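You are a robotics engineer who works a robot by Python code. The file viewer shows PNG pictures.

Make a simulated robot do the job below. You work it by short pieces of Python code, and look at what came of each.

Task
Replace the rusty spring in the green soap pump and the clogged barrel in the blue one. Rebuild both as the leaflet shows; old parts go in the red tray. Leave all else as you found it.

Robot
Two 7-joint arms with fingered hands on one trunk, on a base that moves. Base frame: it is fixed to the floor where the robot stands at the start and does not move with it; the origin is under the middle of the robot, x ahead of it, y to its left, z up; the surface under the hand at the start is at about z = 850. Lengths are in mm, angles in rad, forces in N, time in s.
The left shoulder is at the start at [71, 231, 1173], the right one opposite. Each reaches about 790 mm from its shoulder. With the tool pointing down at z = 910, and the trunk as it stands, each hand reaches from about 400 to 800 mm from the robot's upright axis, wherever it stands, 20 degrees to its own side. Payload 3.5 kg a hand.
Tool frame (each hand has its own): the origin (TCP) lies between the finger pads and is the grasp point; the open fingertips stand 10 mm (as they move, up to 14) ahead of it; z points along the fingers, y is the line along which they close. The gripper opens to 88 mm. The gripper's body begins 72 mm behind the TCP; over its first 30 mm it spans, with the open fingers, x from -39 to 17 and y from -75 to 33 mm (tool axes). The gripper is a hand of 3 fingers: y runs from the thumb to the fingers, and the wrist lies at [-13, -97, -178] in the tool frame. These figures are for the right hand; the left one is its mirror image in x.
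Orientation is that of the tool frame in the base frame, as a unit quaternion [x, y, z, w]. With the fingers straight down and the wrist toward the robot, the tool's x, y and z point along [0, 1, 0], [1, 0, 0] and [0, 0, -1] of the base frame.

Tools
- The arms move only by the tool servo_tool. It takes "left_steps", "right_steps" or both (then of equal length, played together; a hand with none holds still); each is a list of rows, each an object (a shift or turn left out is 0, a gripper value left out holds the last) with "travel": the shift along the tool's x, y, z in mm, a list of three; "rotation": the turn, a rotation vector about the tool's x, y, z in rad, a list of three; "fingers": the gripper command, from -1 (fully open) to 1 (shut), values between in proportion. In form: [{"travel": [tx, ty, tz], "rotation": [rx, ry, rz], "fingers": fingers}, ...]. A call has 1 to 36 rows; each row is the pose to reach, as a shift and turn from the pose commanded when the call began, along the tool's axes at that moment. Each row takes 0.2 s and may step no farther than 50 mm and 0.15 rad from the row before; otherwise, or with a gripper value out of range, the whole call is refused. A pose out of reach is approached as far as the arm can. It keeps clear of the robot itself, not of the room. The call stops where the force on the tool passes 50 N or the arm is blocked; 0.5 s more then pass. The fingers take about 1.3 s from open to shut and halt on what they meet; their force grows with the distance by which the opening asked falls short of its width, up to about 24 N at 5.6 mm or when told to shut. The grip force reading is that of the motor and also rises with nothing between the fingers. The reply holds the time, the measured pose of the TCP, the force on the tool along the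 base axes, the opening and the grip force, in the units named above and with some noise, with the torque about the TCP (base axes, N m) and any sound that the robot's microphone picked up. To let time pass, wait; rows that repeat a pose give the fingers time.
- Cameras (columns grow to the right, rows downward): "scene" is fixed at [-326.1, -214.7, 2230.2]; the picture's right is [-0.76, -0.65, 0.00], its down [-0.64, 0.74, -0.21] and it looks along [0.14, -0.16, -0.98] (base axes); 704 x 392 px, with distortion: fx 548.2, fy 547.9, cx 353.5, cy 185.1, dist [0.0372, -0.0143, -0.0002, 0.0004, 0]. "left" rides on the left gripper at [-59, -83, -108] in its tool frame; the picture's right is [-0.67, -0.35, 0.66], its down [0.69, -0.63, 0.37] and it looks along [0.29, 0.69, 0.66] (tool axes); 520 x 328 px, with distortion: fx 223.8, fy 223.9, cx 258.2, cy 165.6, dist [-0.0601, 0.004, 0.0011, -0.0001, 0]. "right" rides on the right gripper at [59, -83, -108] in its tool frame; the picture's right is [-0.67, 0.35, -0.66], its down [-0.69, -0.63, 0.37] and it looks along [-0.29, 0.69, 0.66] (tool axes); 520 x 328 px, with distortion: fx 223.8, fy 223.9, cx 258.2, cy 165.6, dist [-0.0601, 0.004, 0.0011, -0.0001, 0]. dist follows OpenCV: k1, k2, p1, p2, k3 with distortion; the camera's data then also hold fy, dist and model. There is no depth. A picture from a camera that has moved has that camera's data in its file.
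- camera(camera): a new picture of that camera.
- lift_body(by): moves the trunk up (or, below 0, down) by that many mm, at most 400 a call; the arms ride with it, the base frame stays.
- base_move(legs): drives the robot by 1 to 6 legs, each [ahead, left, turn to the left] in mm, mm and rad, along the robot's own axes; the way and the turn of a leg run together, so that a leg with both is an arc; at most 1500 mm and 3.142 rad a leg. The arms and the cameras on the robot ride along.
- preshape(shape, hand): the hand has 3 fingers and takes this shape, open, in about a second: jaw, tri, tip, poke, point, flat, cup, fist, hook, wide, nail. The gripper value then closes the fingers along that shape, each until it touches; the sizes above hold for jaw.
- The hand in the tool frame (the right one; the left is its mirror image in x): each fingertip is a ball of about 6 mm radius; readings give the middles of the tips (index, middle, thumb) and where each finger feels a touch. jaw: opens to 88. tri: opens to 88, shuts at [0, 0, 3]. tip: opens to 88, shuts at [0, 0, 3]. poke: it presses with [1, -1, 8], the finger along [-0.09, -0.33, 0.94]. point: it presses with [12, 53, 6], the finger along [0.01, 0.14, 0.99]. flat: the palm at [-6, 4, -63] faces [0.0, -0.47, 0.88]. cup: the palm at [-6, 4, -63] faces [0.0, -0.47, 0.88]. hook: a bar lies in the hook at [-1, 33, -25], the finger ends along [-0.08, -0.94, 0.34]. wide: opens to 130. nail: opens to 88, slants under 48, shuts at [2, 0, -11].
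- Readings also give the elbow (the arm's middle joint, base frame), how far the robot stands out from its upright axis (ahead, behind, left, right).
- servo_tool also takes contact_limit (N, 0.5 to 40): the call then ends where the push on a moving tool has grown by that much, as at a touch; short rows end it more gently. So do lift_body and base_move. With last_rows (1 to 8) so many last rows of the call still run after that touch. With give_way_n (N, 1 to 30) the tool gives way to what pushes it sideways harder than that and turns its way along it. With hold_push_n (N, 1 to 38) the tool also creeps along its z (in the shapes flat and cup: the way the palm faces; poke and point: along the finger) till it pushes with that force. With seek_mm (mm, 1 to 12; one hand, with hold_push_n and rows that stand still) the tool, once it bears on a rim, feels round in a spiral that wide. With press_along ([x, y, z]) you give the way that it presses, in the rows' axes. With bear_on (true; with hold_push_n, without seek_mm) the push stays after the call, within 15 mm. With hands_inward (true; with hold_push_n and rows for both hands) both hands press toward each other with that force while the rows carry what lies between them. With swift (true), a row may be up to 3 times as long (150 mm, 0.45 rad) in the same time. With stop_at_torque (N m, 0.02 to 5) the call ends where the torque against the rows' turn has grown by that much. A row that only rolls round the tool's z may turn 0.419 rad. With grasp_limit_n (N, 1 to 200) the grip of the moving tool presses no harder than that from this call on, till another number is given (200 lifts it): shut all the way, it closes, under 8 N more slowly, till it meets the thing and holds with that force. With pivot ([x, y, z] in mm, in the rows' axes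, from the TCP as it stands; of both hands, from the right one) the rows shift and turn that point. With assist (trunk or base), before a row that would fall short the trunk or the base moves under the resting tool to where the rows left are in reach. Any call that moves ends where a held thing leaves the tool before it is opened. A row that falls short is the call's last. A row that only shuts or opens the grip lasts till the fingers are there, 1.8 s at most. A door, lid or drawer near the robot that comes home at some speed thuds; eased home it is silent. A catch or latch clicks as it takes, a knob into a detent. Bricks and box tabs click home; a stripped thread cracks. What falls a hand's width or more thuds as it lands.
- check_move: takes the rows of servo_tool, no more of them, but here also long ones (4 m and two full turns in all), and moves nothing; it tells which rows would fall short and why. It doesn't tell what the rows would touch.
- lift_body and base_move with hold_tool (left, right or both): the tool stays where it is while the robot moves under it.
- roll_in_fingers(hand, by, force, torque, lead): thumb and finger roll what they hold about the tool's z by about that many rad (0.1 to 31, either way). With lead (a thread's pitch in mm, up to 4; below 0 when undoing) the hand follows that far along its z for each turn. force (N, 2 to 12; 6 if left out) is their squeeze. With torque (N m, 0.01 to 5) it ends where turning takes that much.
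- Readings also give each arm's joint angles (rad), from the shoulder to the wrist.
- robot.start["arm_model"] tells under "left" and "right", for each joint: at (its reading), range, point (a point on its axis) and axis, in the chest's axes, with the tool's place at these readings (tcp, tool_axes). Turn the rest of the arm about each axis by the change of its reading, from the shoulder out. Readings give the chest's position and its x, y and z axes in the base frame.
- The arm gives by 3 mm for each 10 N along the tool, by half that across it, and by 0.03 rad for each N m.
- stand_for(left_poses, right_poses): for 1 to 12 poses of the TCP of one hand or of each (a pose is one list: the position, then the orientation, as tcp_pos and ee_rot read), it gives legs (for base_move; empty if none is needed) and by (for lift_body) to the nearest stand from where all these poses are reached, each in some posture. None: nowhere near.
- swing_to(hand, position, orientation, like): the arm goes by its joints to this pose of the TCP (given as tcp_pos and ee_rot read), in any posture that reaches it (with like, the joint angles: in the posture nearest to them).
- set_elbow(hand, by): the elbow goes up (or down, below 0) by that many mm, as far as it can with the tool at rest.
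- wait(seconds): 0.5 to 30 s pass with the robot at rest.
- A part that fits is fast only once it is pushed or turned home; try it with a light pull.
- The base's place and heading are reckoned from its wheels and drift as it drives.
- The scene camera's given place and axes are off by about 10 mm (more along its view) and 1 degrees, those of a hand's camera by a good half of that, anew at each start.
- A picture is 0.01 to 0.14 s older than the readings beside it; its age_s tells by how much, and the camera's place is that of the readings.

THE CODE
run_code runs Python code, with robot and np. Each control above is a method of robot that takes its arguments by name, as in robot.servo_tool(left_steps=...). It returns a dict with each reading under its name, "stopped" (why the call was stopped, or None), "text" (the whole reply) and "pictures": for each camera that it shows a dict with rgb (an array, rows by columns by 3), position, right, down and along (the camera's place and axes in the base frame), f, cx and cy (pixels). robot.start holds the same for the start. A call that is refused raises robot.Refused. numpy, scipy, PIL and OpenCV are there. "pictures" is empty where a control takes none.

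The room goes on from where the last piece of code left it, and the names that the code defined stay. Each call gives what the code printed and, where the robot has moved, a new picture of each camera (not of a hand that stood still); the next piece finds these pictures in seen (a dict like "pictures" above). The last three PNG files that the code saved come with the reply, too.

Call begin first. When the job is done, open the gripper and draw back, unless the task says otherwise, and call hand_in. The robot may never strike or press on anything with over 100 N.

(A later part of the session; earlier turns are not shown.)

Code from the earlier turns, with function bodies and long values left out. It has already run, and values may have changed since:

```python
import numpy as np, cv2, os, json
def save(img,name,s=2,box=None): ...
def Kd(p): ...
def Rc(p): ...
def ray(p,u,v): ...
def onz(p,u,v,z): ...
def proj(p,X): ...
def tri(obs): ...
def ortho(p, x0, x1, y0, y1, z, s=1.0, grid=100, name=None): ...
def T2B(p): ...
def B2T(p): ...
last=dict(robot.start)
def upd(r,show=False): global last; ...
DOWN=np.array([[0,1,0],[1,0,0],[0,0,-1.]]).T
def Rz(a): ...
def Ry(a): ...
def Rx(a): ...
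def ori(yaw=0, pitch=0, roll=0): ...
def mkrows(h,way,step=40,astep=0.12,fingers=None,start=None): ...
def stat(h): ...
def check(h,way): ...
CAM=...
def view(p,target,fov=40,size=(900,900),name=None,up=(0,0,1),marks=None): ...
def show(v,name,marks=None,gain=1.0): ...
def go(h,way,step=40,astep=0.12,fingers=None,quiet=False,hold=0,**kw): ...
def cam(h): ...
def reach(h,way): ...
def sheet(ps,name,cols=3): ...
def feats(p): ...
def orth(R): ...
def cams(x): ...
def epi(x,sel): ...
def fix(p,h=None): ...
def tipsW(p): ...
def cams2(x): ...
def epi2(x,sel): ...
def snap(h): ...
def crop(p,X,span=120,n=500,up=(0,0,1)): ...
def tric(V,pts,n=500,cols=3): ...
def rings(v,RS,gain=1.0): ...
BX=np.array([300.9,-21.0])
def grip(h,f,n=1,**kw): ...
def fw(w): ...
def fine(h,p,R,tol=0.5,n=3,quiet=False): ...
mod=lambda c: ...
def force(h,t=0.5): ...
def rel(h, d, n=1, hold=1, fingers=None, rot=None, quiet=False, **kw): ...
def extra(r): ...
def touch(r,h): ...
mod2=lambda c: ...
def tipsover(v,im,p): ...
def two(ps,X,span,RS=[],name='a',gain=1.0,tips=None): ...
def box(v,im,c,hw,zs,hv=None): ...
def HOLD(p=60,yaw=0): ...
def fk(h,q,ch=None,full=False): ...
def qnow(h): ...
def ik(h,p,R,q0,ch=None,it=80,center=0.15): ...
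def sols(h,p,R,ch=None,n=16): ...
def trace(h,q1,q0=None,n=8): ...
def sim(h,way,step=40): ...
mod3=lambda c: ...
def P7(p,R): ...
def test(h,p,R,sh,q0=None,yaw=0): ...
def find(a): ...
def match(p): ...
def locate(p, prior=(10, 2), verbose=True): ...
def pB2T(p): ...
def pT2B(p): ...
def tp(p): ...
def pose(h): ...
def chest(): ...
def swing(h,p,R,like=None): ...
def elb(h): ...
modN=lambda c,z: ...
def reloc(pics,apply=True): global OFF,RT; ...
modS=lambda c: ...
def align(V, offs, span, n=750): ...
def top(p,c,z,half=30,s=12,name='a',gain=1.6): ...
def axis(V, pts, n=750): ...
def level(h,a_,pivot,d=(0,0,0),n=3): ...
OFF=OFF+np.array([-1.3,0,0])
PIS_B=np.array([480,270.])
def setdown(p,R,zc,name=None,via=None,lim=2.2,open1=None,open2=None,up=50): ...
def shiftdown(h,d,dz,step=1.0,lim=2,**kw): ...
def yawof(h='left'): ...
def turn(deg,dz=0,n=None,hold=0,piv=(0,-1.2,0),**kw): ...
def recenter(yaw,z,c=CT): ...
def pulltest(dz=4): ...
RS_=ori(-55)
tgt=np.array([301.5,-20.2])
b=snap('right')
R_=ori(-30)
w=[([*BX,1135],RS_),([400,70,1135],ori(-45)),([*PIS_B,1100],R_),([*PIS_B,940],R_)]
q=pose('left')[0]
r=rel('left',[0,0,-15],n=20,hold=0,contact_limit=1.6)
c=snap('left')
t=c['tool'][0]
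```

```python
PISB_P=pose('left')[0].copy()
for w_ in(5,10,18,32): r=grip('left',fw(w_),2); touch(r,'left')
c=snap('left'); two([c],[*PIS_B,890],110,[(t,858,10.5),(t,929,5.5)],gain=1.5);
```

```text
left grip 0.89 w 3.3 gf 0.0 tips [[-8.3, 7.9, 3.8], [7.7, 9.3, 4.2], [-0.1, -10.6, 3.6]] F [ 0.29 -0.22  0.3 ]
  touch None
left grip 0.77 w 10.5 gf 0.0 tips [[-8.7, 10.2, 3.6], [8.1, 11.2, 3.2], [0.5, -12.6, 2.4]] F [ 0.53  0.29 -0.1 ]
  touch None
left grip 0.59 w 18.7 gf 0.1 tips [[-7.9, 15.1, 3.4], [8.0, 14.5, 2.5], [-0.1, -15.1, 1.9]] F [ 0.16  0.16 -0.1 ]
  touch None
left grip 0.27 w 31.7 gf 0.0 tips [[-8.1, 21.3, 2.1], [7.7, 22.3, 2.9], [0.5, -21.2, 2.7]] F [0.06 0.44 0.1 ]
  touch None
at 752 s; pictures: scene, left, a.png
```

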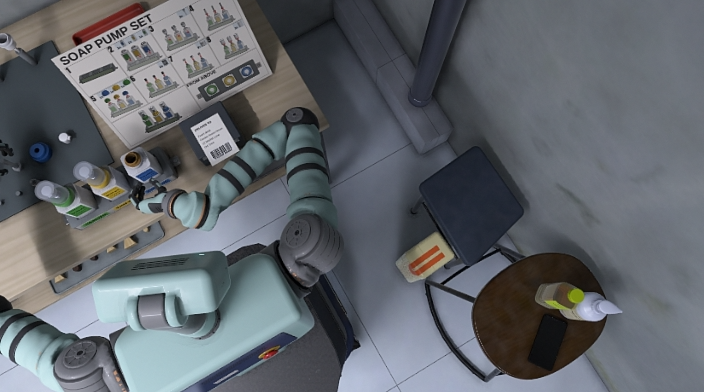

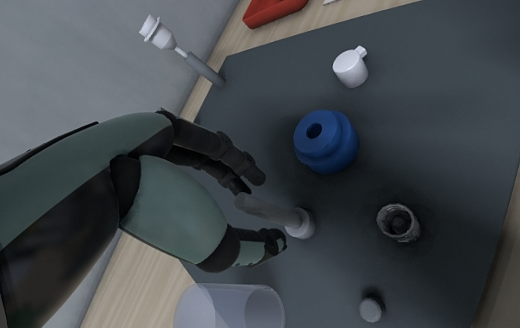

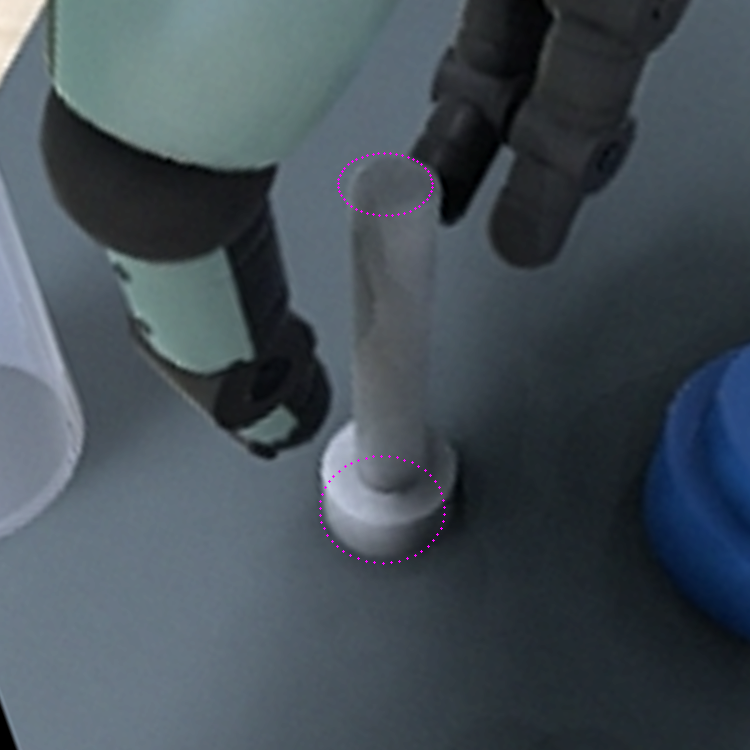

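```python
rel('left',[0,0,45],n=6,quiet=True); picPIS=snap('left')
RBa=ori(-40)
w=[([*PIS_B,1100],R_),([400,70,1105],RBa),([*BX,1100],RBa),([*BX,1040],RBa)]
go('left',w,step=35,fingers=fw(46),quiet=True)
tgt=np.array([301.3,-20.0])
q=pose('left')[0]; rel('left',[*(tgt-q[:2]),1022-q[2]],n=3,quiet=True)
q=pose('left')[0]; rel('left',[*(tgt-q[:2]),1002.5-q[2]],n=8,contact_limit=3)
c=snap('left'); b=snap('right')
V=two([c,b],[*BX,1000],90,[(BX,1003,14.3),(BX,992,19)],tips=c);
```

```text
left p [ 300.26  -18.95 1042.48] z [-0.  0. -1.] y [ 0.77 -0.64 -0.  ] F [ 0.48 -0.15 -0.2 ] T [ 0.02 -0.03  0.  ] w 45.2 gf 0.0
   err 3.3 mm 0.2 deg
left p [ 300.03  -20.72 1001.28] z [-0.  0. -1.] y [ 0.77 -0.64 -0.  ] F [0.09 0.35 0.5 ] T [-0.03 -0.    0.01] w 45.2 gf 0.0
at 762 s; pictures: scene, left, a.png
```

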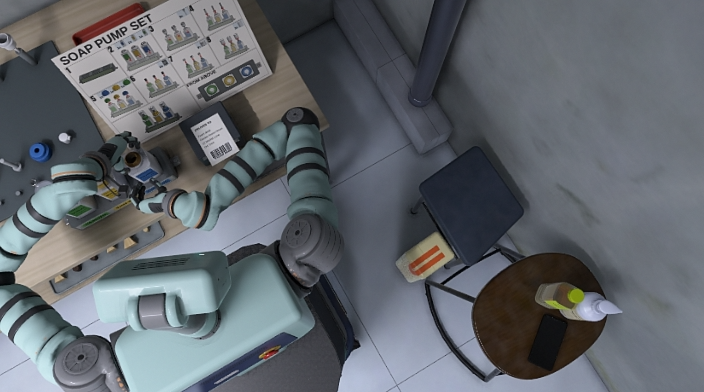

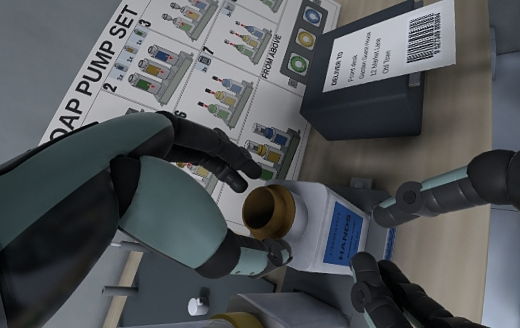

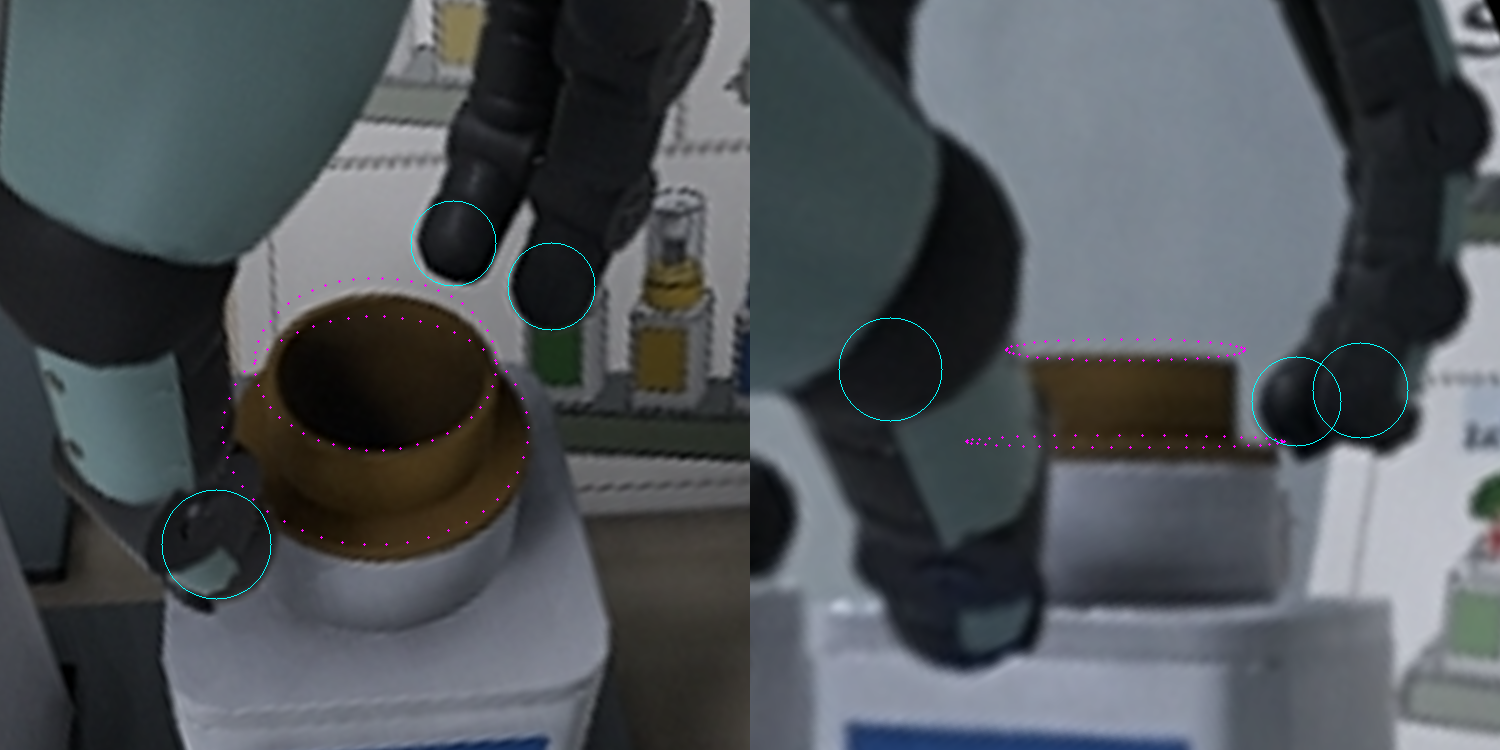

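```python
rel('left',[0,0,0.8],n=1,quiet=True)
r=grip('left',1,2,grasp_limit_n=10); touch(r,'left'); print(force('left')); stat('left')
BAR0=pose('left')[0].copy()
r=rel('left',[0,0,10],n=5,contact_limit=3); touch(r,'left'); print(force('left'))
b1=snap('right')
r=rel('left',[0,0,45],n=10,contact_limit=3); touch(r,'left'); print(force('left'))
c=snap('left'); b=snap('right')
V=two([b1,b,c],[*BX,1015],130,[(BX,992,19)]);
```

```text
left grip 1 w 21.6 gf 9.5 tips [[-8.9, 15.2, 2.9], [7.8, 16.0, 2.8], [0.0, -18.1, 1.8]] F [-0.05 -0.76 -0.7 ]
  touch [[-6.1, 11.6, 3.3], [5.6, 12.0, 3.2], [-0.3, -14.8, 2.4]]
[-0.49  0.03 -0.11]
left p [ 300.22  -20.66 1001.18] z [-0.  0. -1.] y [ 0.77 -0.64 -0.  ] F [-0.04  0.41  0.5 ] T [0.   0.02 0.01] w 20.0 gf 9.8
left p [ 301.47  -19.69 1011.08] z [-0.  0. -1.] y [ 0.77 -0.64 -0.  ] F [ 0.09  0.67 -0.2 ] T [-0.02  0.03  0.02] w 19.4 gf 10.1
  touch [[-5.6, 11.1, 2.7], [4.9, 12.8, 2.8], [1.3, -13.9, 2.0]]
[-0.03 -0.07 -0.05]
left p [ 300.37  -20.18 1056.78] z [-0.  0. -1.] y [ 0.77 -0.64 -0.  ] F [ 0.76 -0.37  0.4 ] T [-0.02 -0.03 -0.01] w 19.6 gf 10.2
  touch [[-6.1, 10.8, 2.2], [4.8, 11.4, 2.7], [0.1, -14.5, 1.6]]
[ 0.31 -0.18 -0.18]
at 771 s; pictures: scene, left, a.png
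```

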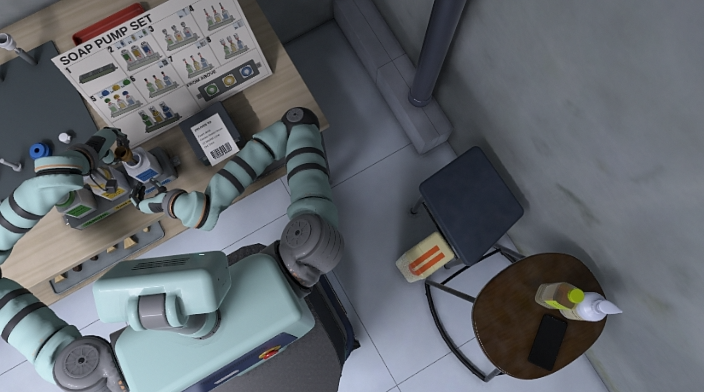

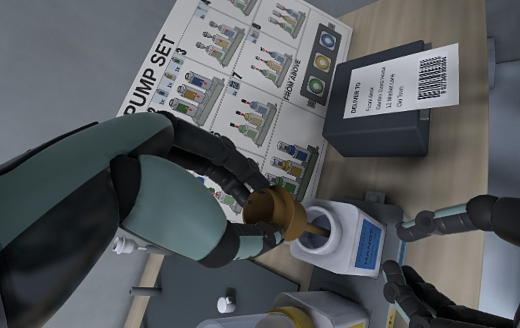

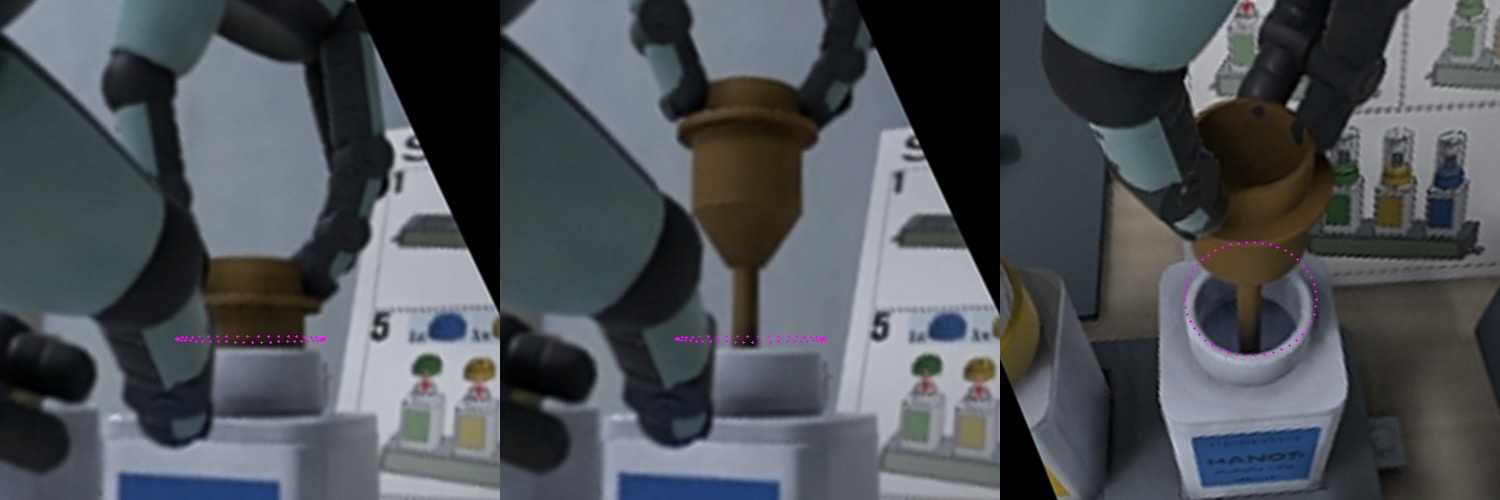

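```python
r=rel('left',[0,0,90],n=12,contact_limit=3); touch(r,'left')
c=snap('left'); b=snap('right'); t=c['tool'][0]
V=two([c,b],[*BX,1030],130,[(t,t[2]-135,3.3)]);
def LAY(tilt,az=-90,b=0):
    # tool z tilted from straight down toward azimuth az; pinch line level (b=0) or fingers lowered by b
    return Rz(az+90)@Rx(-tilt)@Rz(-b)@DOWN
print(LAY(70),LAY(70,b=30))
c1=np.array([-121.6+180,0,1038.5]); C1=np.array([[0.958,0,0.286],[0,1,0],[-0.286,0,0.958]])
def test2(p,R,base,q0):
    ch=(c1+np.array([*base,0]),C1); q,e,m,pts=ik('left',np.array(p,float),R,q0,ch,center=0.03)
    cam_=np.array(p)+R@CAM['left'][0]
    print(np.round(p),q,'e%.1f m%.2f'%(e,m),'elb',pts[3].round(),'wr',pts[5].round(),'cam',cam_.round()); return q
q0=np.array([2.06,0.95,-1.54,1.38,2.42,-0.65,-0.24])
for b_ in(-30,0,20,40):
    for az in(-90,-75):
        print(b_,az,end=' '); test2([655,-37,910],LAY(68,az,b_),(-25,20),q0)
```

```text
left p [ 304.24  -20.63 1147.08] z [-0.  0. -1.] y [ 0.77 -0.64 -0.  ] F [ 0.16  0.16 -0.8 ] T [-0.02  0.    0.02] w 19.4 gf 6.5
  touch [[-6.3, 10.6, 4.3], [5.4, 12.7, 3.2], [0.6, -14.5, 2.6]]
[[ 0.    1.    0.  ]
 [ 0.34  0.   -0.94]
 [-0.94  0.   -0.34]] [[ 0.5   0.87  0.  ]
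 [ 0.3  -0.17 -0.94]
 [-0.81  0.47 -0.34]]
-30 -90 [655 -37 910] [ 2.12  0.69 -2.01  1.36  2.06 -0.15  1.84] e0.0 m0.56 elb [ 381.  299. 1133.] wr [ 565.  114. 1011.] cam [ 613.   28. 1036.]
-30 -75 [655 -37 910] [ 2.47  0.39 -2.57  1.49  2.68  0.26  1.73] e7.0 m0.00 elb [ 349.  197. 1206.] wr [ 528.   83. 1012.] cam [ 597.   15. 1036.]
0 -90 [655 -37 910] [ 1.91  0.75 -1.82  1.4   2.22  0.18  0.88] e0.0 m0.64 elb [ 385.  330. 1082.] wr [558. 133. 965.] cam [ 572.   41. 1005.]
0 -75 [655 -37 910] [ 2.21  0.61 -2.24  1.56  2.71  0.64  0.64] e0.0 m0.15 elb [ 379.  272. 1150.] wr [518. 102. 965.] cam [ 555.   17. 1005.]
20 -90 [655 -37 910] [ 1.42  0.68 -1.09  1.32  2.11 -0.12  0.29] e0.0 m0.75 elb [368. 350. 954.] wr [568. 145. 935.] cam [557.  53. 976.]
20 -75 [655 -37 910] [ 1.87  0.74 -1.82  1.52  2.42  0.64  0.18] e0.0 m0.44 elb [ 386.  330. 1068.] wr [524. 116. 935.] cam [537.  25. 976.]
40 -90 [655 -37 910] [ 1.18  0.38 -0.49  1.15  2.18 -0.6  -0.3 ] e0.0 m0.68 elb [342. 296. 871.] wr [589. 155. 910.] cam [553.  66. 943.]
40 -75 [655 -37 910] [ 1.38  0.68 -1.14  1.41  2.05  0.25 -0.12] e0.0 m0.82 elb [363. 354. 942.] wr [542. 131. 910.] cam [530.  36. 943.]
at 776 s; pictures: scene, left, a.png
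```

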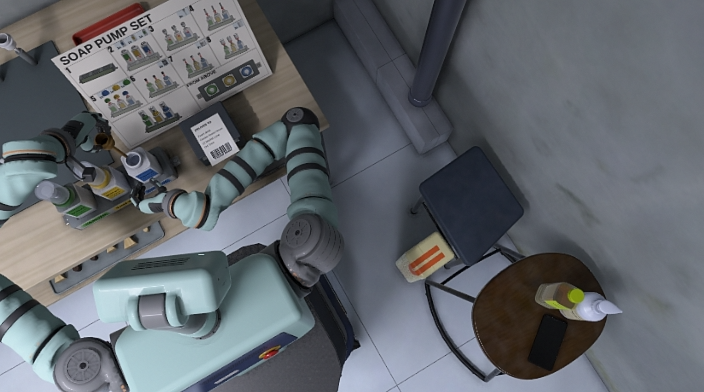

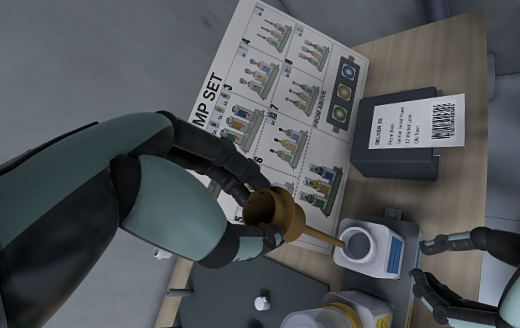

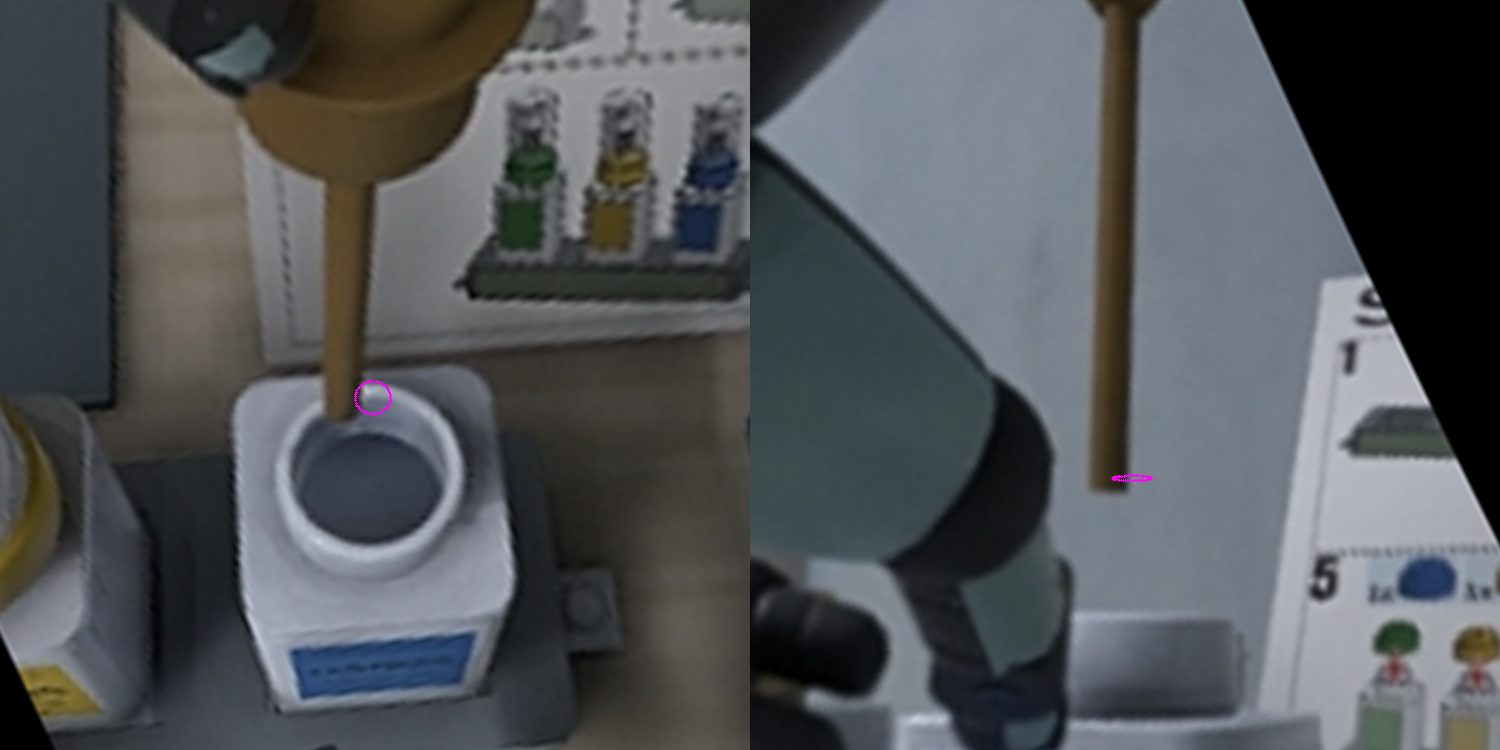

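```python
w=[([*BX,1215],RBa),([390,140,1215],ori(-40)),([400,190,1215],ori(-40))]
assert reach('left',w); go('left',w,step=25,quiet=True)
w=[([212,-45,1020],HOLD(35,-5)),([210,-125,1070],HOLD(10,-15)),([210,-240,1130],HOLD(5,-25)),([190,-367,1200],HOLD(5,-40))]
assert reach('right',w); go('right',w,step=35,quiet=True,fingers=fw(60))
print(elb('right'),elb('left'),pB2T([*last['robot x, y, heading'][:2],0]))
r=upd(robot.base_move(legs=[[0,75,0]])); extra(r)
r=upd(robot.lift_body(by=-100)); extra(r); print(chest(),pB2T([*last['robot x, y, heading'][:2],0])); stat('left'); stat('right'); print(elb('right'),elb('left'))
```

```text
left p [ 396.97  189.16 1213.28] z [-0.  0. -1.] y [ 0.77 -0.64 -0.  ] F [-0.83  0.24  0.6 ] T [-0.02 -0.03  0.  ] w 19.5 gf 10.2
   err 3.6 mm 0.2 deg
[-124.89 -556.61 1289.18] [ 133.13  365.45 1213.98] [-178.42  -55.88   -1.12]
(array([-116.49,   17.64, 1034.58]), array([[ 0.96,  0.  ,  0.29],
       [-0.  ,  1.  , -0.  ],
       [-0.29,  0.  ,  0.96]])) [-180.6    15.92   -1.12]
left p [ 394.78  259.78 1115.38] z [-0. -0. -1.] y [ 0.76 -0.65  0.  ] F [ 0.44 -0.06 -0.4 ] T [ 0.01 -0.02  0.04] w 17.8 gf 9.9
right p [ 186.5  -294.75 1102.58] z [ 0.07 -0.06 -1.  ] y [0.65 0.76 0.  ] F [-0.25 -0.19  0.1 ] T [ 0.03  0.04 -0.02] w 59.4 gf 0.1
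[-109.19 -490.55 1156.28] [ 141.92  464.37 1120.98]
at 788 s; pictures: scene, right, left
```

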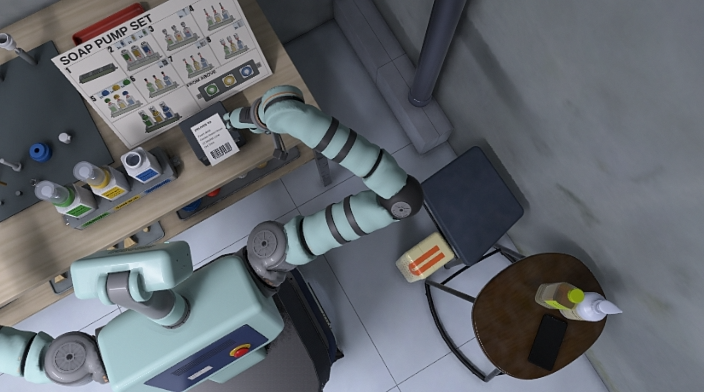

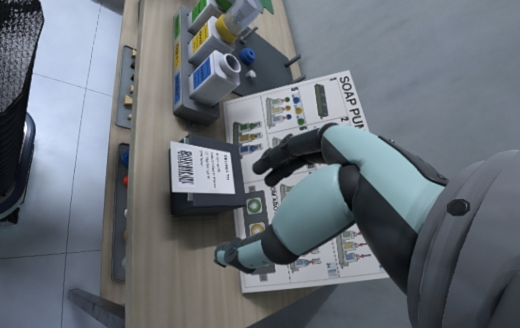

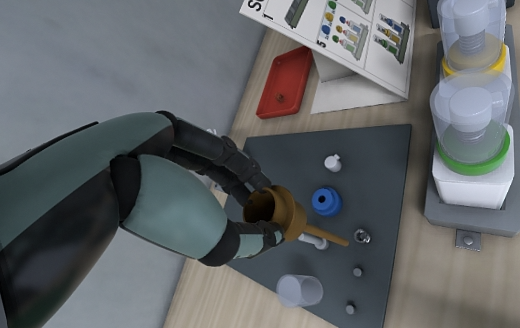

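```python
b0=snap('right'); c0_=snap('left'); locate(b0); locate(c0_)
r=upd(robot.base_move(legs=[[152,0,0]])); extra(r); print(pB2T([*last['robot x, y, heading'][:2],0]))
b=snap('right'); q,d=locate(b)
OFF=OFF+d*np.array([1,1,0])
stat('left'); print(elb('left'),qnow('left'))
r=upd(robot.set_elbow(hand='left',by=80)); extra(r); print(elb('left'),qnow('left'))
RL=LAY(68,-90,-8)
wl=[([600,170,1095],LAY(30,-90,-25)),([635,90,1040],LAY(60,-90,-12)),([640,20,985],RL),([640,-33,930],RL)]
print(reach('left',wl+[([640,-33,898],RL)])); sim('left',wl+[([640,-33,898],RL)],60)
```

```text
locate right 76 rms 0.26 dcam [-0.1  -1.33 -0.68] drot(deg) [ 0.04 -0.04  0.07] dTCP [-0.04 -1.12 -0.58]
locate left 58 rms 0.28 dcam [-4.26 -0.72  0.6 ] drot(deg) [-0.12 -0.12  0.39] dTCP [-4.01 -0.26  0.81]
[-24.64  16.98  -1.12]
locate right 191 rms 0.36 dcam [-1.12 -1.29  2.27] drot(deg) [0.08 0.12 0.2 ] dTCP [-1.42 -0.76  2.08]
left p [ 547.94  259.18 1111.98] z [ 0.  0. -1.] y [ 0.76 -0.64  0.  ] F [ 0.47  0.16 -0.6 ] T [ 0.03  0.02 -0.01] w 17.8 gf 10.1
[ 289.77  465.94 1117.78] [ 1.81  1.31 -0.73  1.52  2.36 -1.88  0.64]
[ 241.32  465.44 1198.28] [ 2.42  1.45 -1.65  1.54  2.53 -1.44  0.32]
True
[ 555.  246. 1110.] [ 2.36  1.42 -1.6   1.54  2.45 -1.41  0.53] e0.0 m0.41 [ 252.  461. 1195.]
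[ 562.  234. 1107.] [ 2.33  1.39 -1.56  1.54  2.38 -1.4   0.75] e0.0 m0.48 [ 260.  457. 1193.]
[ 570.  221. 1105.] [ 2.31  1.36 -1.54  1.55  2.32 -1.4   0.97] e0.0 m0.54 [ 267.  451. 1192.]
[ 577.  208. 1102.] [ 2.3   1.33 -1.52  1.55  2.27 -1.4   1.19] e0.0 m0.59 [ 275.  445. 1192.]
[ 585.  195. 1100.] [ 2.29  1.29 -1.52  1.54  2.23 -1.41  1.41] e0.0 m0.64 [ 282.  437. 1192.]
[ 592.  183. 1097.] [ 2.29  1.25 -1.52  1.54  2.19 -1.44  1.63] e0.0 m0.67 [ 290.  428. 1193.]
[ 600.  170. 1095.] [ 2.29  1.21 -1.52  1.52  2.17 -1.46  1.85] e0.0 m0.68 [ 298.  418. 1194.]
[ 612.  143. 1077.] [ 2.14  1.23 -1.42  1.57  2.08 -1.22  1.8 ] e0.0 m0.79 [ 306.  429. 1167.]
[ 623.  117. 1058.] [ 1.99  1.21 -1.34  1.6   1.99 -0.97  1.72] e0.0 m0.87 [ 316.  434. 1138.]
[ 635.   90. 1040.] [ 1.85  1.17 -1.27  1.59  1.92 -0.72  1.62] e0.0 m0.92 [ 327.  434. 1105.]
[ 638.   55. 1012.] [ 1.79  1.09 -1.29  1.61  1.74 -0.55  1.69] e0.0 m0.91 [ 341.  421. 1086.]
[640.  20. 985.] [ 1.74  1.   -1.31  1.59  1.5  -0.41  1.81] e0.0 m0.92 [ 356.  403. 1064.]
[640.  -7. 958.] [ 1.7   0.92 -1.31  1.57  1.3  -0.39  1.97] e0.0 m0.95 [ 366.  384. 1045.]
[640. -33. 930.] [ 1.63  0.82 -1.27  1.52  1.14 -0.41  2.06] e0.0 m0.94 [ 375.  364. 1019.]
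[640. -33. 898.] [ 1.56  0.79 -1.25  1.5   1.06 -0.39  2.06] e0.0 m0.95 [373. 362. 995.]
at 793 s; pictures: scene, right, left
```

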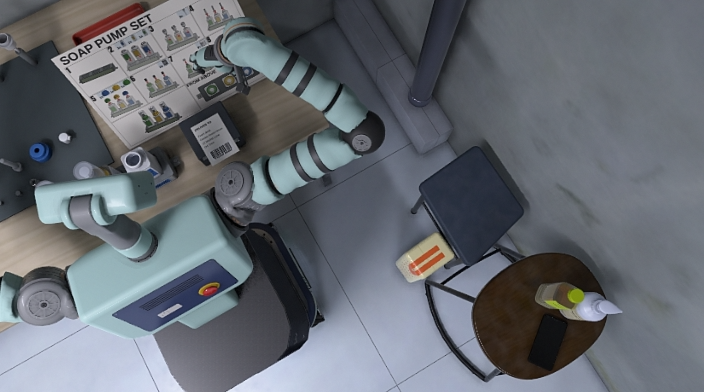

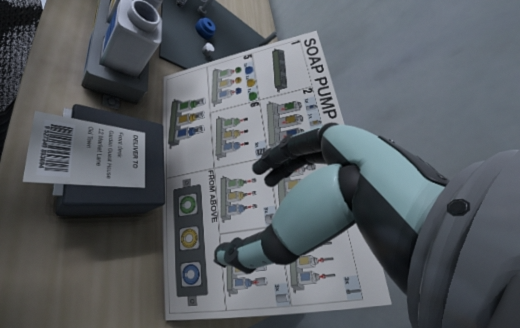

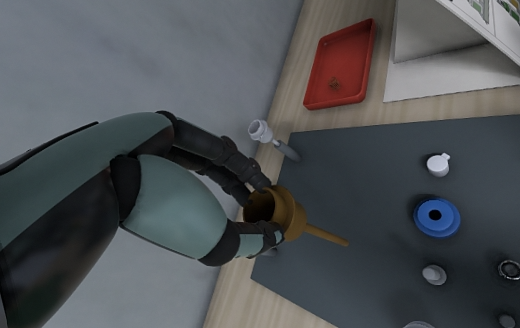

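```python
r=go('left',wl[:2],step=20,astep=0.07); touch(r,'left'); print(elb('left'),qnow('left'))
z=elb('left')[2]
if z<1170: r=upd(robot.set_elbow(hand='left',by=float(1180-z))); extra(r); print(elb('left'),qnow('left'))
print(reach('left',wl[2:]+[([640,-33,898],RL)])); sim('left',wl[2:]+[([640,-33,898],RL)],60)
```

```text
left p [ 635.79   89.45 1039.88] z [ 0.   -0.87 -0.5 ] y [ 0.98  0.1  -0.18] F [-0.16  0.16  0.3 ] T [0.03 0.01 0.02] w 19.0 gf 7.1
   err 1.0 mm 0.1 deg
  touch [[-5.7, 12.0, 3.0], [5.1, 13.1, 2.3], [-0.2, -13.8, 2.6]]
[ 312.15  421.85 1163.08] [ 2.17  1.2  -1.74  1.61  2.18 -0.47  1.4 ]
[ 312.15  414.86 1180.88] [ 2.29  1.18 -1.91  1.61  2.35 -0.39  1.26]
True
[ 638.   55. 1012.] [ 2.21  1.1  -1.9   1.62  2.19 -0.2   1.32] e0.0 m0.67 [ 332.  397. 1165.]
[640.  20. 985.] [ 2.18  0.99 -1.96  1.61  2.08  0.03  1.34] e0.0 m0.60 [ 351.  373. 1155.]
[640.  -7. 958.] [ 2.23  0.87 -2.1   1.58  2.12  0.18  1.32] e0.0 m0.46 [ 363.  337. 1160.]
[640. -33. 930.] [ 2.22  0.75 -2.16  1.54  2.2   0.28  1.24] e0.0 m0.41 [ 375.  307. 1152.]
[640. -33. 898.] [ 2.14  0.73 -2.14  1.52  2.21  0.32  1.16] e0.0 m0.43 [ 383.  306. 1129.]
at 801 s; pictures: scene, left
```

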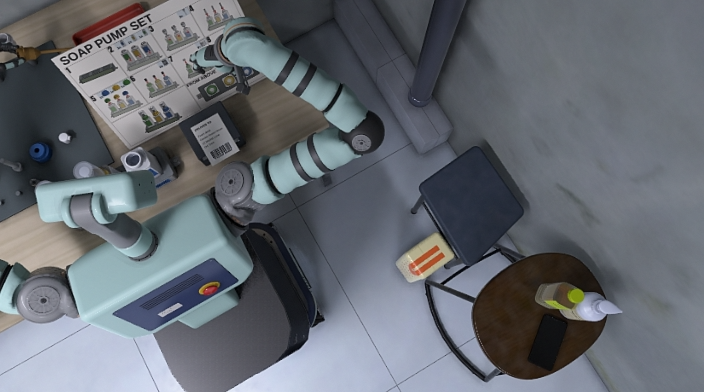

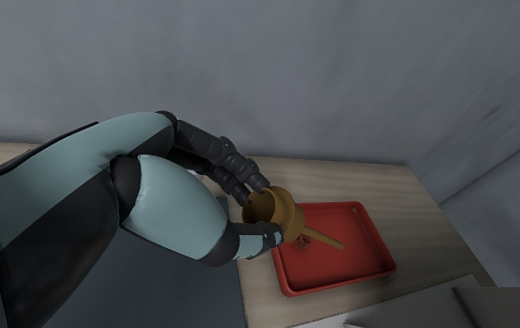

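```python
RL=LAY(69,-90,-8)
r=go('left',[([640,20,985],RL),([640,-30,935],RL)],step=15,astep=0.06); print(elb('left'))
assert elb('left')[2]>1080
r=rel('left',[0,0,-36],n=24,hold=0,contact_limit=1.5); touch(r,'left'); print(elb('left'),force('left'))
c=snap('left'); two([c],[650,-80,870],240,[]);
```

```text
left p [640.79 -27.75 934.28] z [ 0.   -0.93 -0.36] y [ 0.99  0.05 -0.13] F [ 0.7  -0.18  0.7 ] T [-0.01  0.03  0.02] w 19.0 gf 6.7
   err 2.5 mm 0.4 deg
[ 371.75  319.69 1151.38]
left p [640.07 -27.79 900.18] z [ 0.01 -0.93 -0.36] y [ 0.99  0.05 -0.13] F [ 0.48 -0.15 -0.3 ] T [-0.   -0.02  0.01] w 18.9 gf 6.7
  touch [[-6.5, 12.3, 3.3], [5.2, 12.5, 2.9], [-0.1, -13.4, 3.3]]
[ 378.56  316.87 1129.78] [-0.4   0.05 -0.16]
at 809 s; pictures: scene, left, a.png
```

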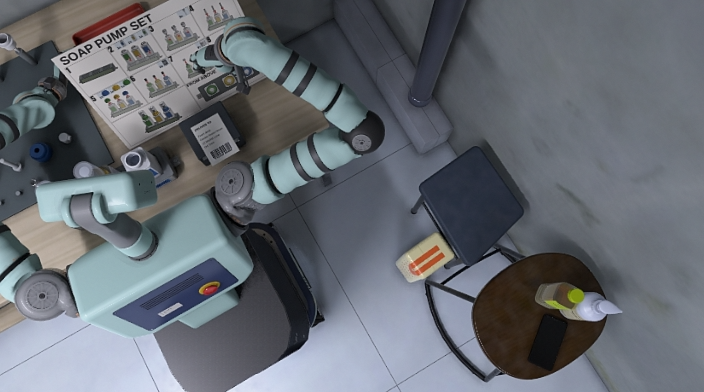

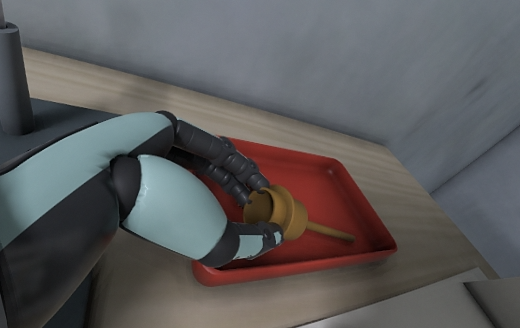

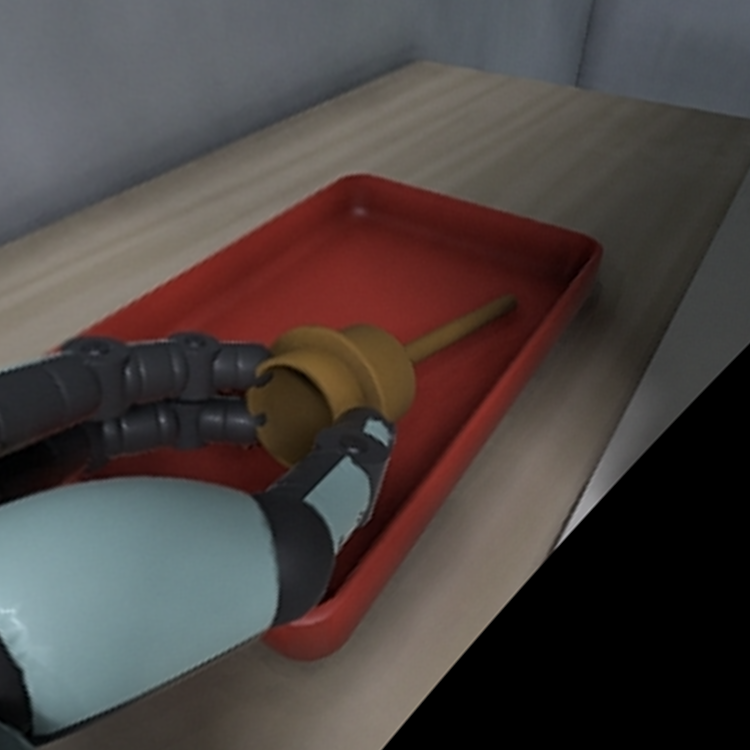

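```python
r=rel('left',[0,0,-9],n=9,hold=0,contact_limit=1.5); touch(r,'left'); print(force('left'))
r=grip('left',fw(30),2); r=grip('left',fw(44),2); touch(r,'left')
rel('left',[0,12,45],n=6); print(elb('left'))
upd(robot.wait(seconds=1.5)); c=snap('left'); two([c],[650,-80,870],240,[]);
```

```text
left p [640.15 -28.93 890.08] z [ 0.01 -0.93 -0.36] y [ 0.99  0.06 -0.13] F [0.5 0.7 0.1] T [-0.02  0.02  0.  ] w 18.9 gf 6.8
  touch [[-6.0, 11.8, 5.1], [4.5, 13.5, 2.6], [-0.3, -14.0, 4.0]]
[-0.09  0.11  0.48]
left grip 0.32 w 29.3 gf 0.0 tips [[-7.9, 20.5, 4.2], [6.5, 20.6, 3.8], [-0.3, -23.0, 2.7]] F [ 0.76 -0.05  0.4 ]
left grip 0.0 w 42.2 gf 0.1 tips [[-7.6, 27.8, 4.3], [7.5, 27.8, 4.1], [-0.1, -27.5, 3.8]] F [ 1.04  0.05 -0.1 ]
  touch None
left p [639.13 -17.21 934.48] z [ 0.   -0.93 -0.36] y [ 0.99  0.05 -0.13] F [-0.4  -0.99  0.  ] T [0.   0.   0.05] w 42.2 gf 0.0
[ 368.49  333.27 1145.88]
at 818 s; pictures: scene, left, a.png
```

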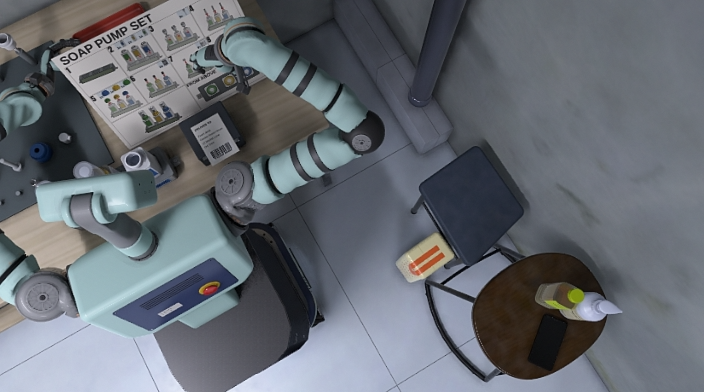

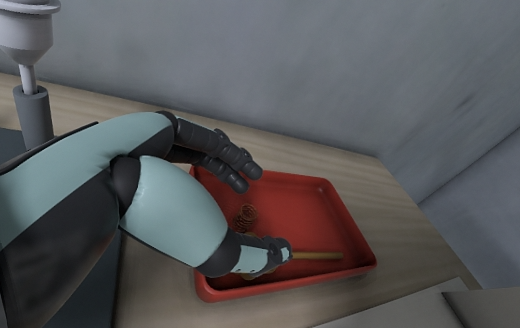

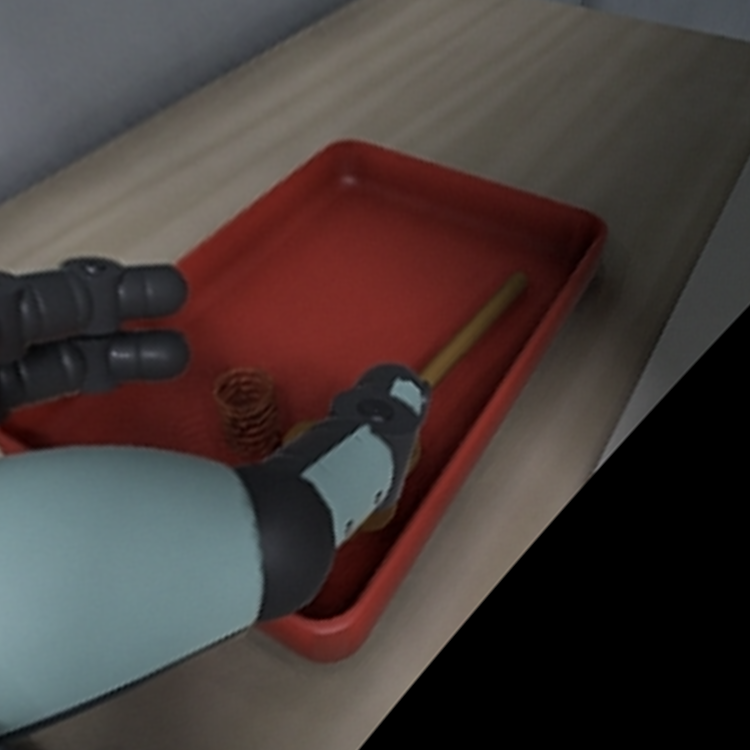

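```python
r=go('left',[([638,20,990],RL),([630,90,1045],LAY(60,-90,-12)),([600,170,1095],LAY(30,-90,-25))],step=25,astep=0.09,quiet=True); print(elb('left'))
picTRAY=snap('left')
NBP=np.array([725.,122.]); RN=ori(-20)
print(reach('left',[([640,170,1070],ori(-30,5)),([*NBP,1035],RN),([*NBP,990],RN),([*NBP,1078],RN)]))
go('left',[([660,190,1050],ori(-45,8))],step=25,astep=0.09,quiet=True,fingers=fw(46)); a1=snap('left'); print(elb('left'))
go('left',[([690,110,1040],ori(10,5))],step=25,astep=0.09,quiet=True); a2=snap('left')
go('left',[([*NBP,1025],RN)],step=20,astep=0.09); a3=snap('left'); print(elb('left'),qnow('left'))
V=two([a1,a2,a3],[*NBP,975],80,[(NBP,994.3,14.3),(NBP,982.8,19)]); two([picTRAY],[660,-80,870],240,[],'b');
```

```text
[ 268.49  397.93 1241.98]
True
[ 321.54  410.41 1159.18]
left p [ 726.44  121.94 1025.68] z [-0.  0. -1.] y [ 0.94 -0.35 -0.  ] F [ 0.05  0.76 -1.  ] T [-0.02 -0.01 -0.01] w 45.0 gf 0.1
   err 1.6 mm 0.4 deg
[ 375.98  279.96 1155.68] [ 2.2   0.68 -1.66  0.72  2.27 -1.26  0.5 ]
at 831 s; pictures: scene, left, a.png, b.png
```

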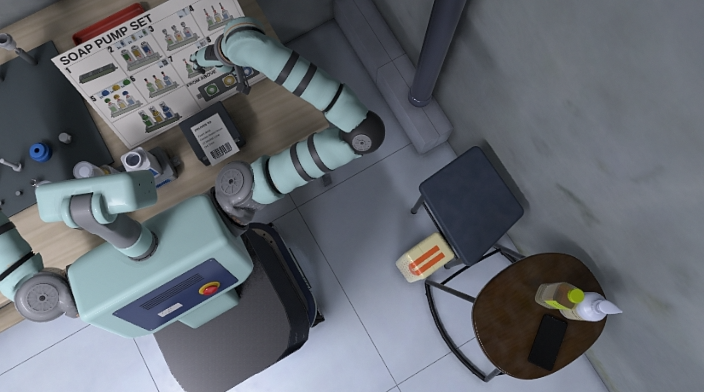

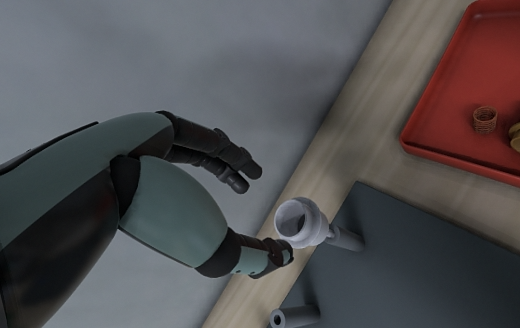

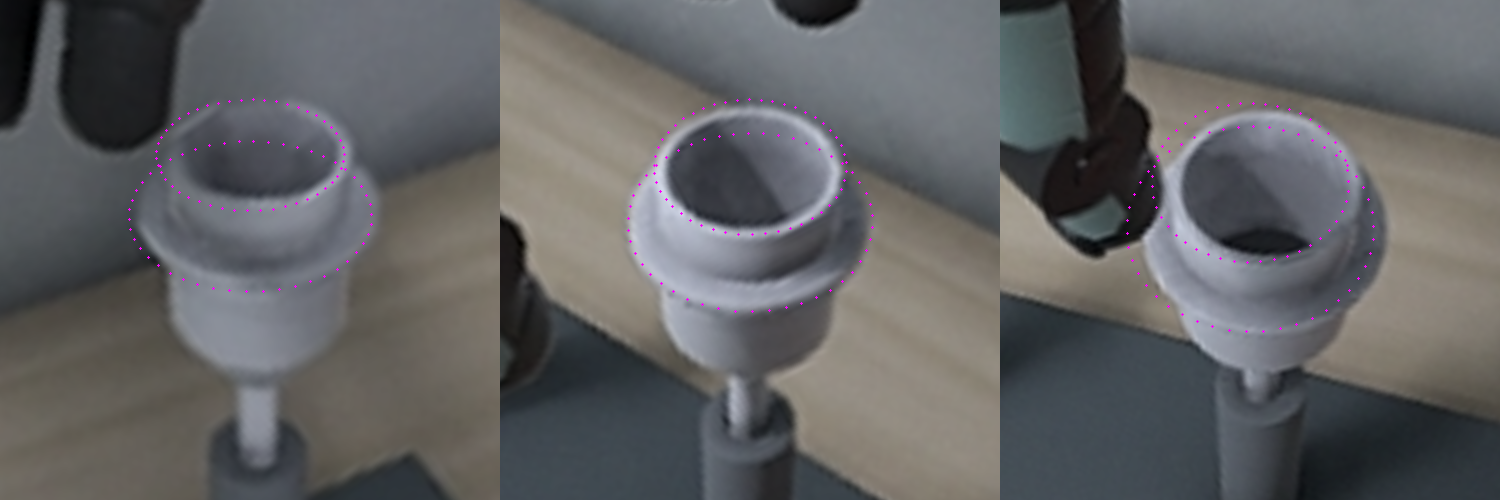

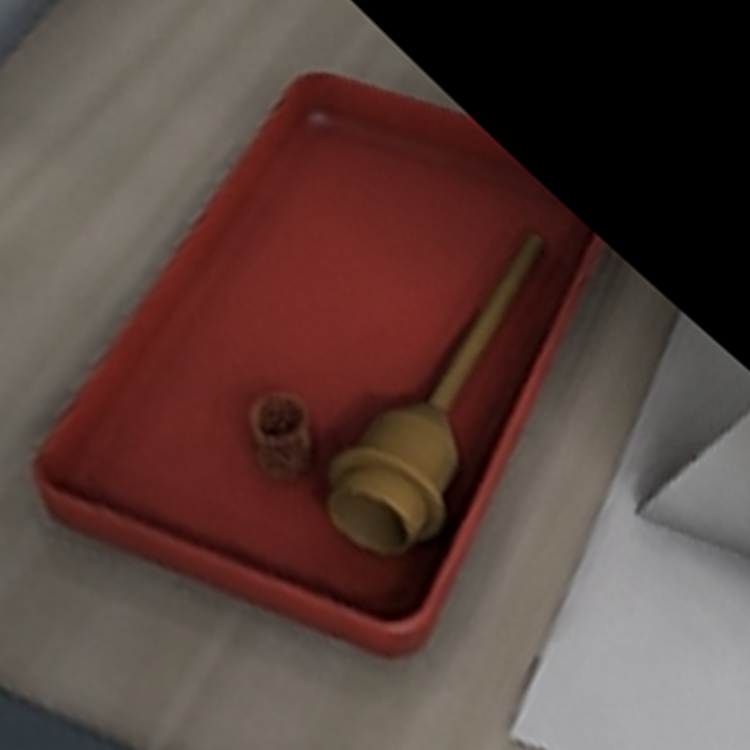

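```python
tgt=np.array([725.3,120.0])
q=pose('left')[0]; rel('left',[*(tgt-q[:2]),1010-q[2]],n=3,quiet=True)
q=pose('left')[0]; rel('left',[*(tgt-q[:2]),993.8-q[2]],n=6,contact_limit=3)
c=snap('left'); t=c['tool'][0]
two([c],t,70,[(t,t[2]+1.2,14.0),(t,t[2]-10,18.7)],tips=c);
```

```text
left p [726.01 119.25 992.98] z [-0.  0. -1.] y [ 0.94 -0.35 -0.  ] F [-0.09 -0.03  0.4 ] T [-0.01  0.03 -0.03] w 45.0 gf 0.0
at 835 s; pictures: scene, left, a.png
```

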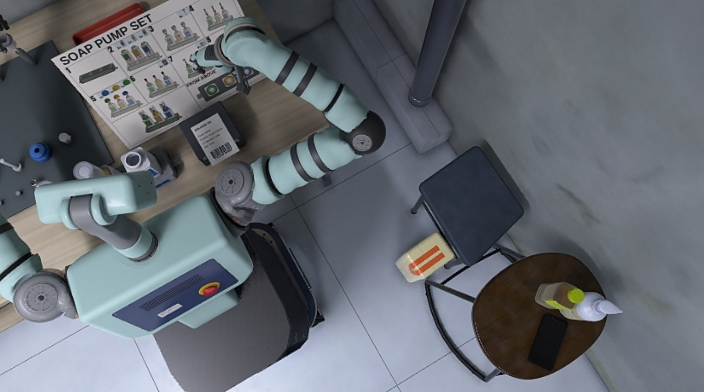

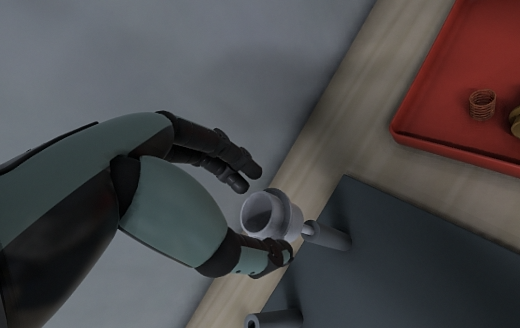

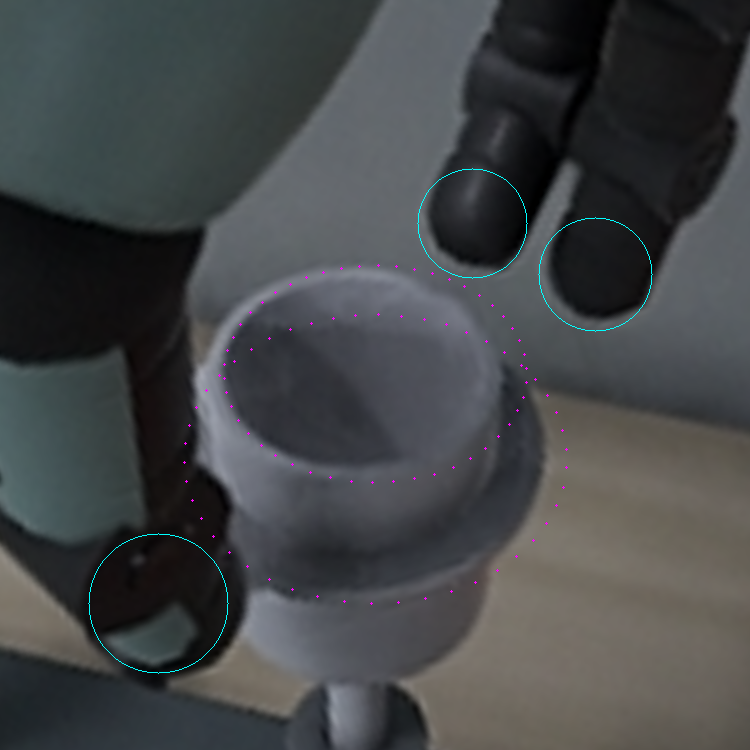

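```python
rel('left',[-0.4,1.5,0.7],n=1)
r=grip('left',1,2,grasp_limit_n=10); touch(r,'left'); print(force('left'))
NB0=pose('left')[0].copy()
r=rel('left',[0,0,30],n=10,contact_limit=3); touch(r,'left'); print(force('left'))
if not r['stopped']:
    r=rel('left',[0,0,52],n=14,contact_limit=3); touch(r,'left'); print(force('left'),qnow('left'))
c=snap('left'); t=c['tool'][0]
two([c],[t[0],t[1],t[2]-70],200,[(t,t[2]-137,3.3),(NBP,928,8.5)]);
```

```text
left p [724.61 119.92 995.38] z [-0.  0. -1.] y [ 0.94 -0.35 -0.  ] F [ 0.54 -0.34  0.2 ] T [ 0.   -0.01  0.  ] w 45.0 gf 0.0
left grip 1 w 16.2 gf 6.9 tips [[-9.0, 12.3, 3.6], [7.0, 14.4, 4.1], [-0.3, -19.2, 2.4]] F [0.53 0.29 0.3 ]
  touch [[-6.0, 7.2, 4.2], [7.0, 10.7, 3.6], [0.3, -15.3, 3.0]]
[ 0.42 -0.13  0.28]
left p [ 724.59  118.75 1025.38] z [-0.  0. -1.] y [ 0.94 -0.35 -0.  ] F [ 0.53  0.29 -0.4 ] T [-0.02  0.    0.02] w 16.1 gf 6.8
  touch [[-5.7, 8.3, 3.7], [7.0, 9.8, 4.4], [-0.2, -16.0, 3.0]]
[ 0.5  -0.34 -0.12]
left p [ 724.    120.45 1077.48] z [-0.  0. -1.] y [ 0.94 -0.35 -0.  ] F [ 0.35 -0.09 -0.5 ] T [ 0.    0.02 -0.01] w 16.2 gf 7.4
  touch [[-5.5, 8.2, 4.0], [7.4, 10.5, 3.9], [-0.9, -16.1, 2.2]]
[-0.04  0.14  0.26] [ 2.24  0.57 -1.58  0.46  2.33 -1.43  0.44]
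at 846 s; pictures: scene, left, a.png
```

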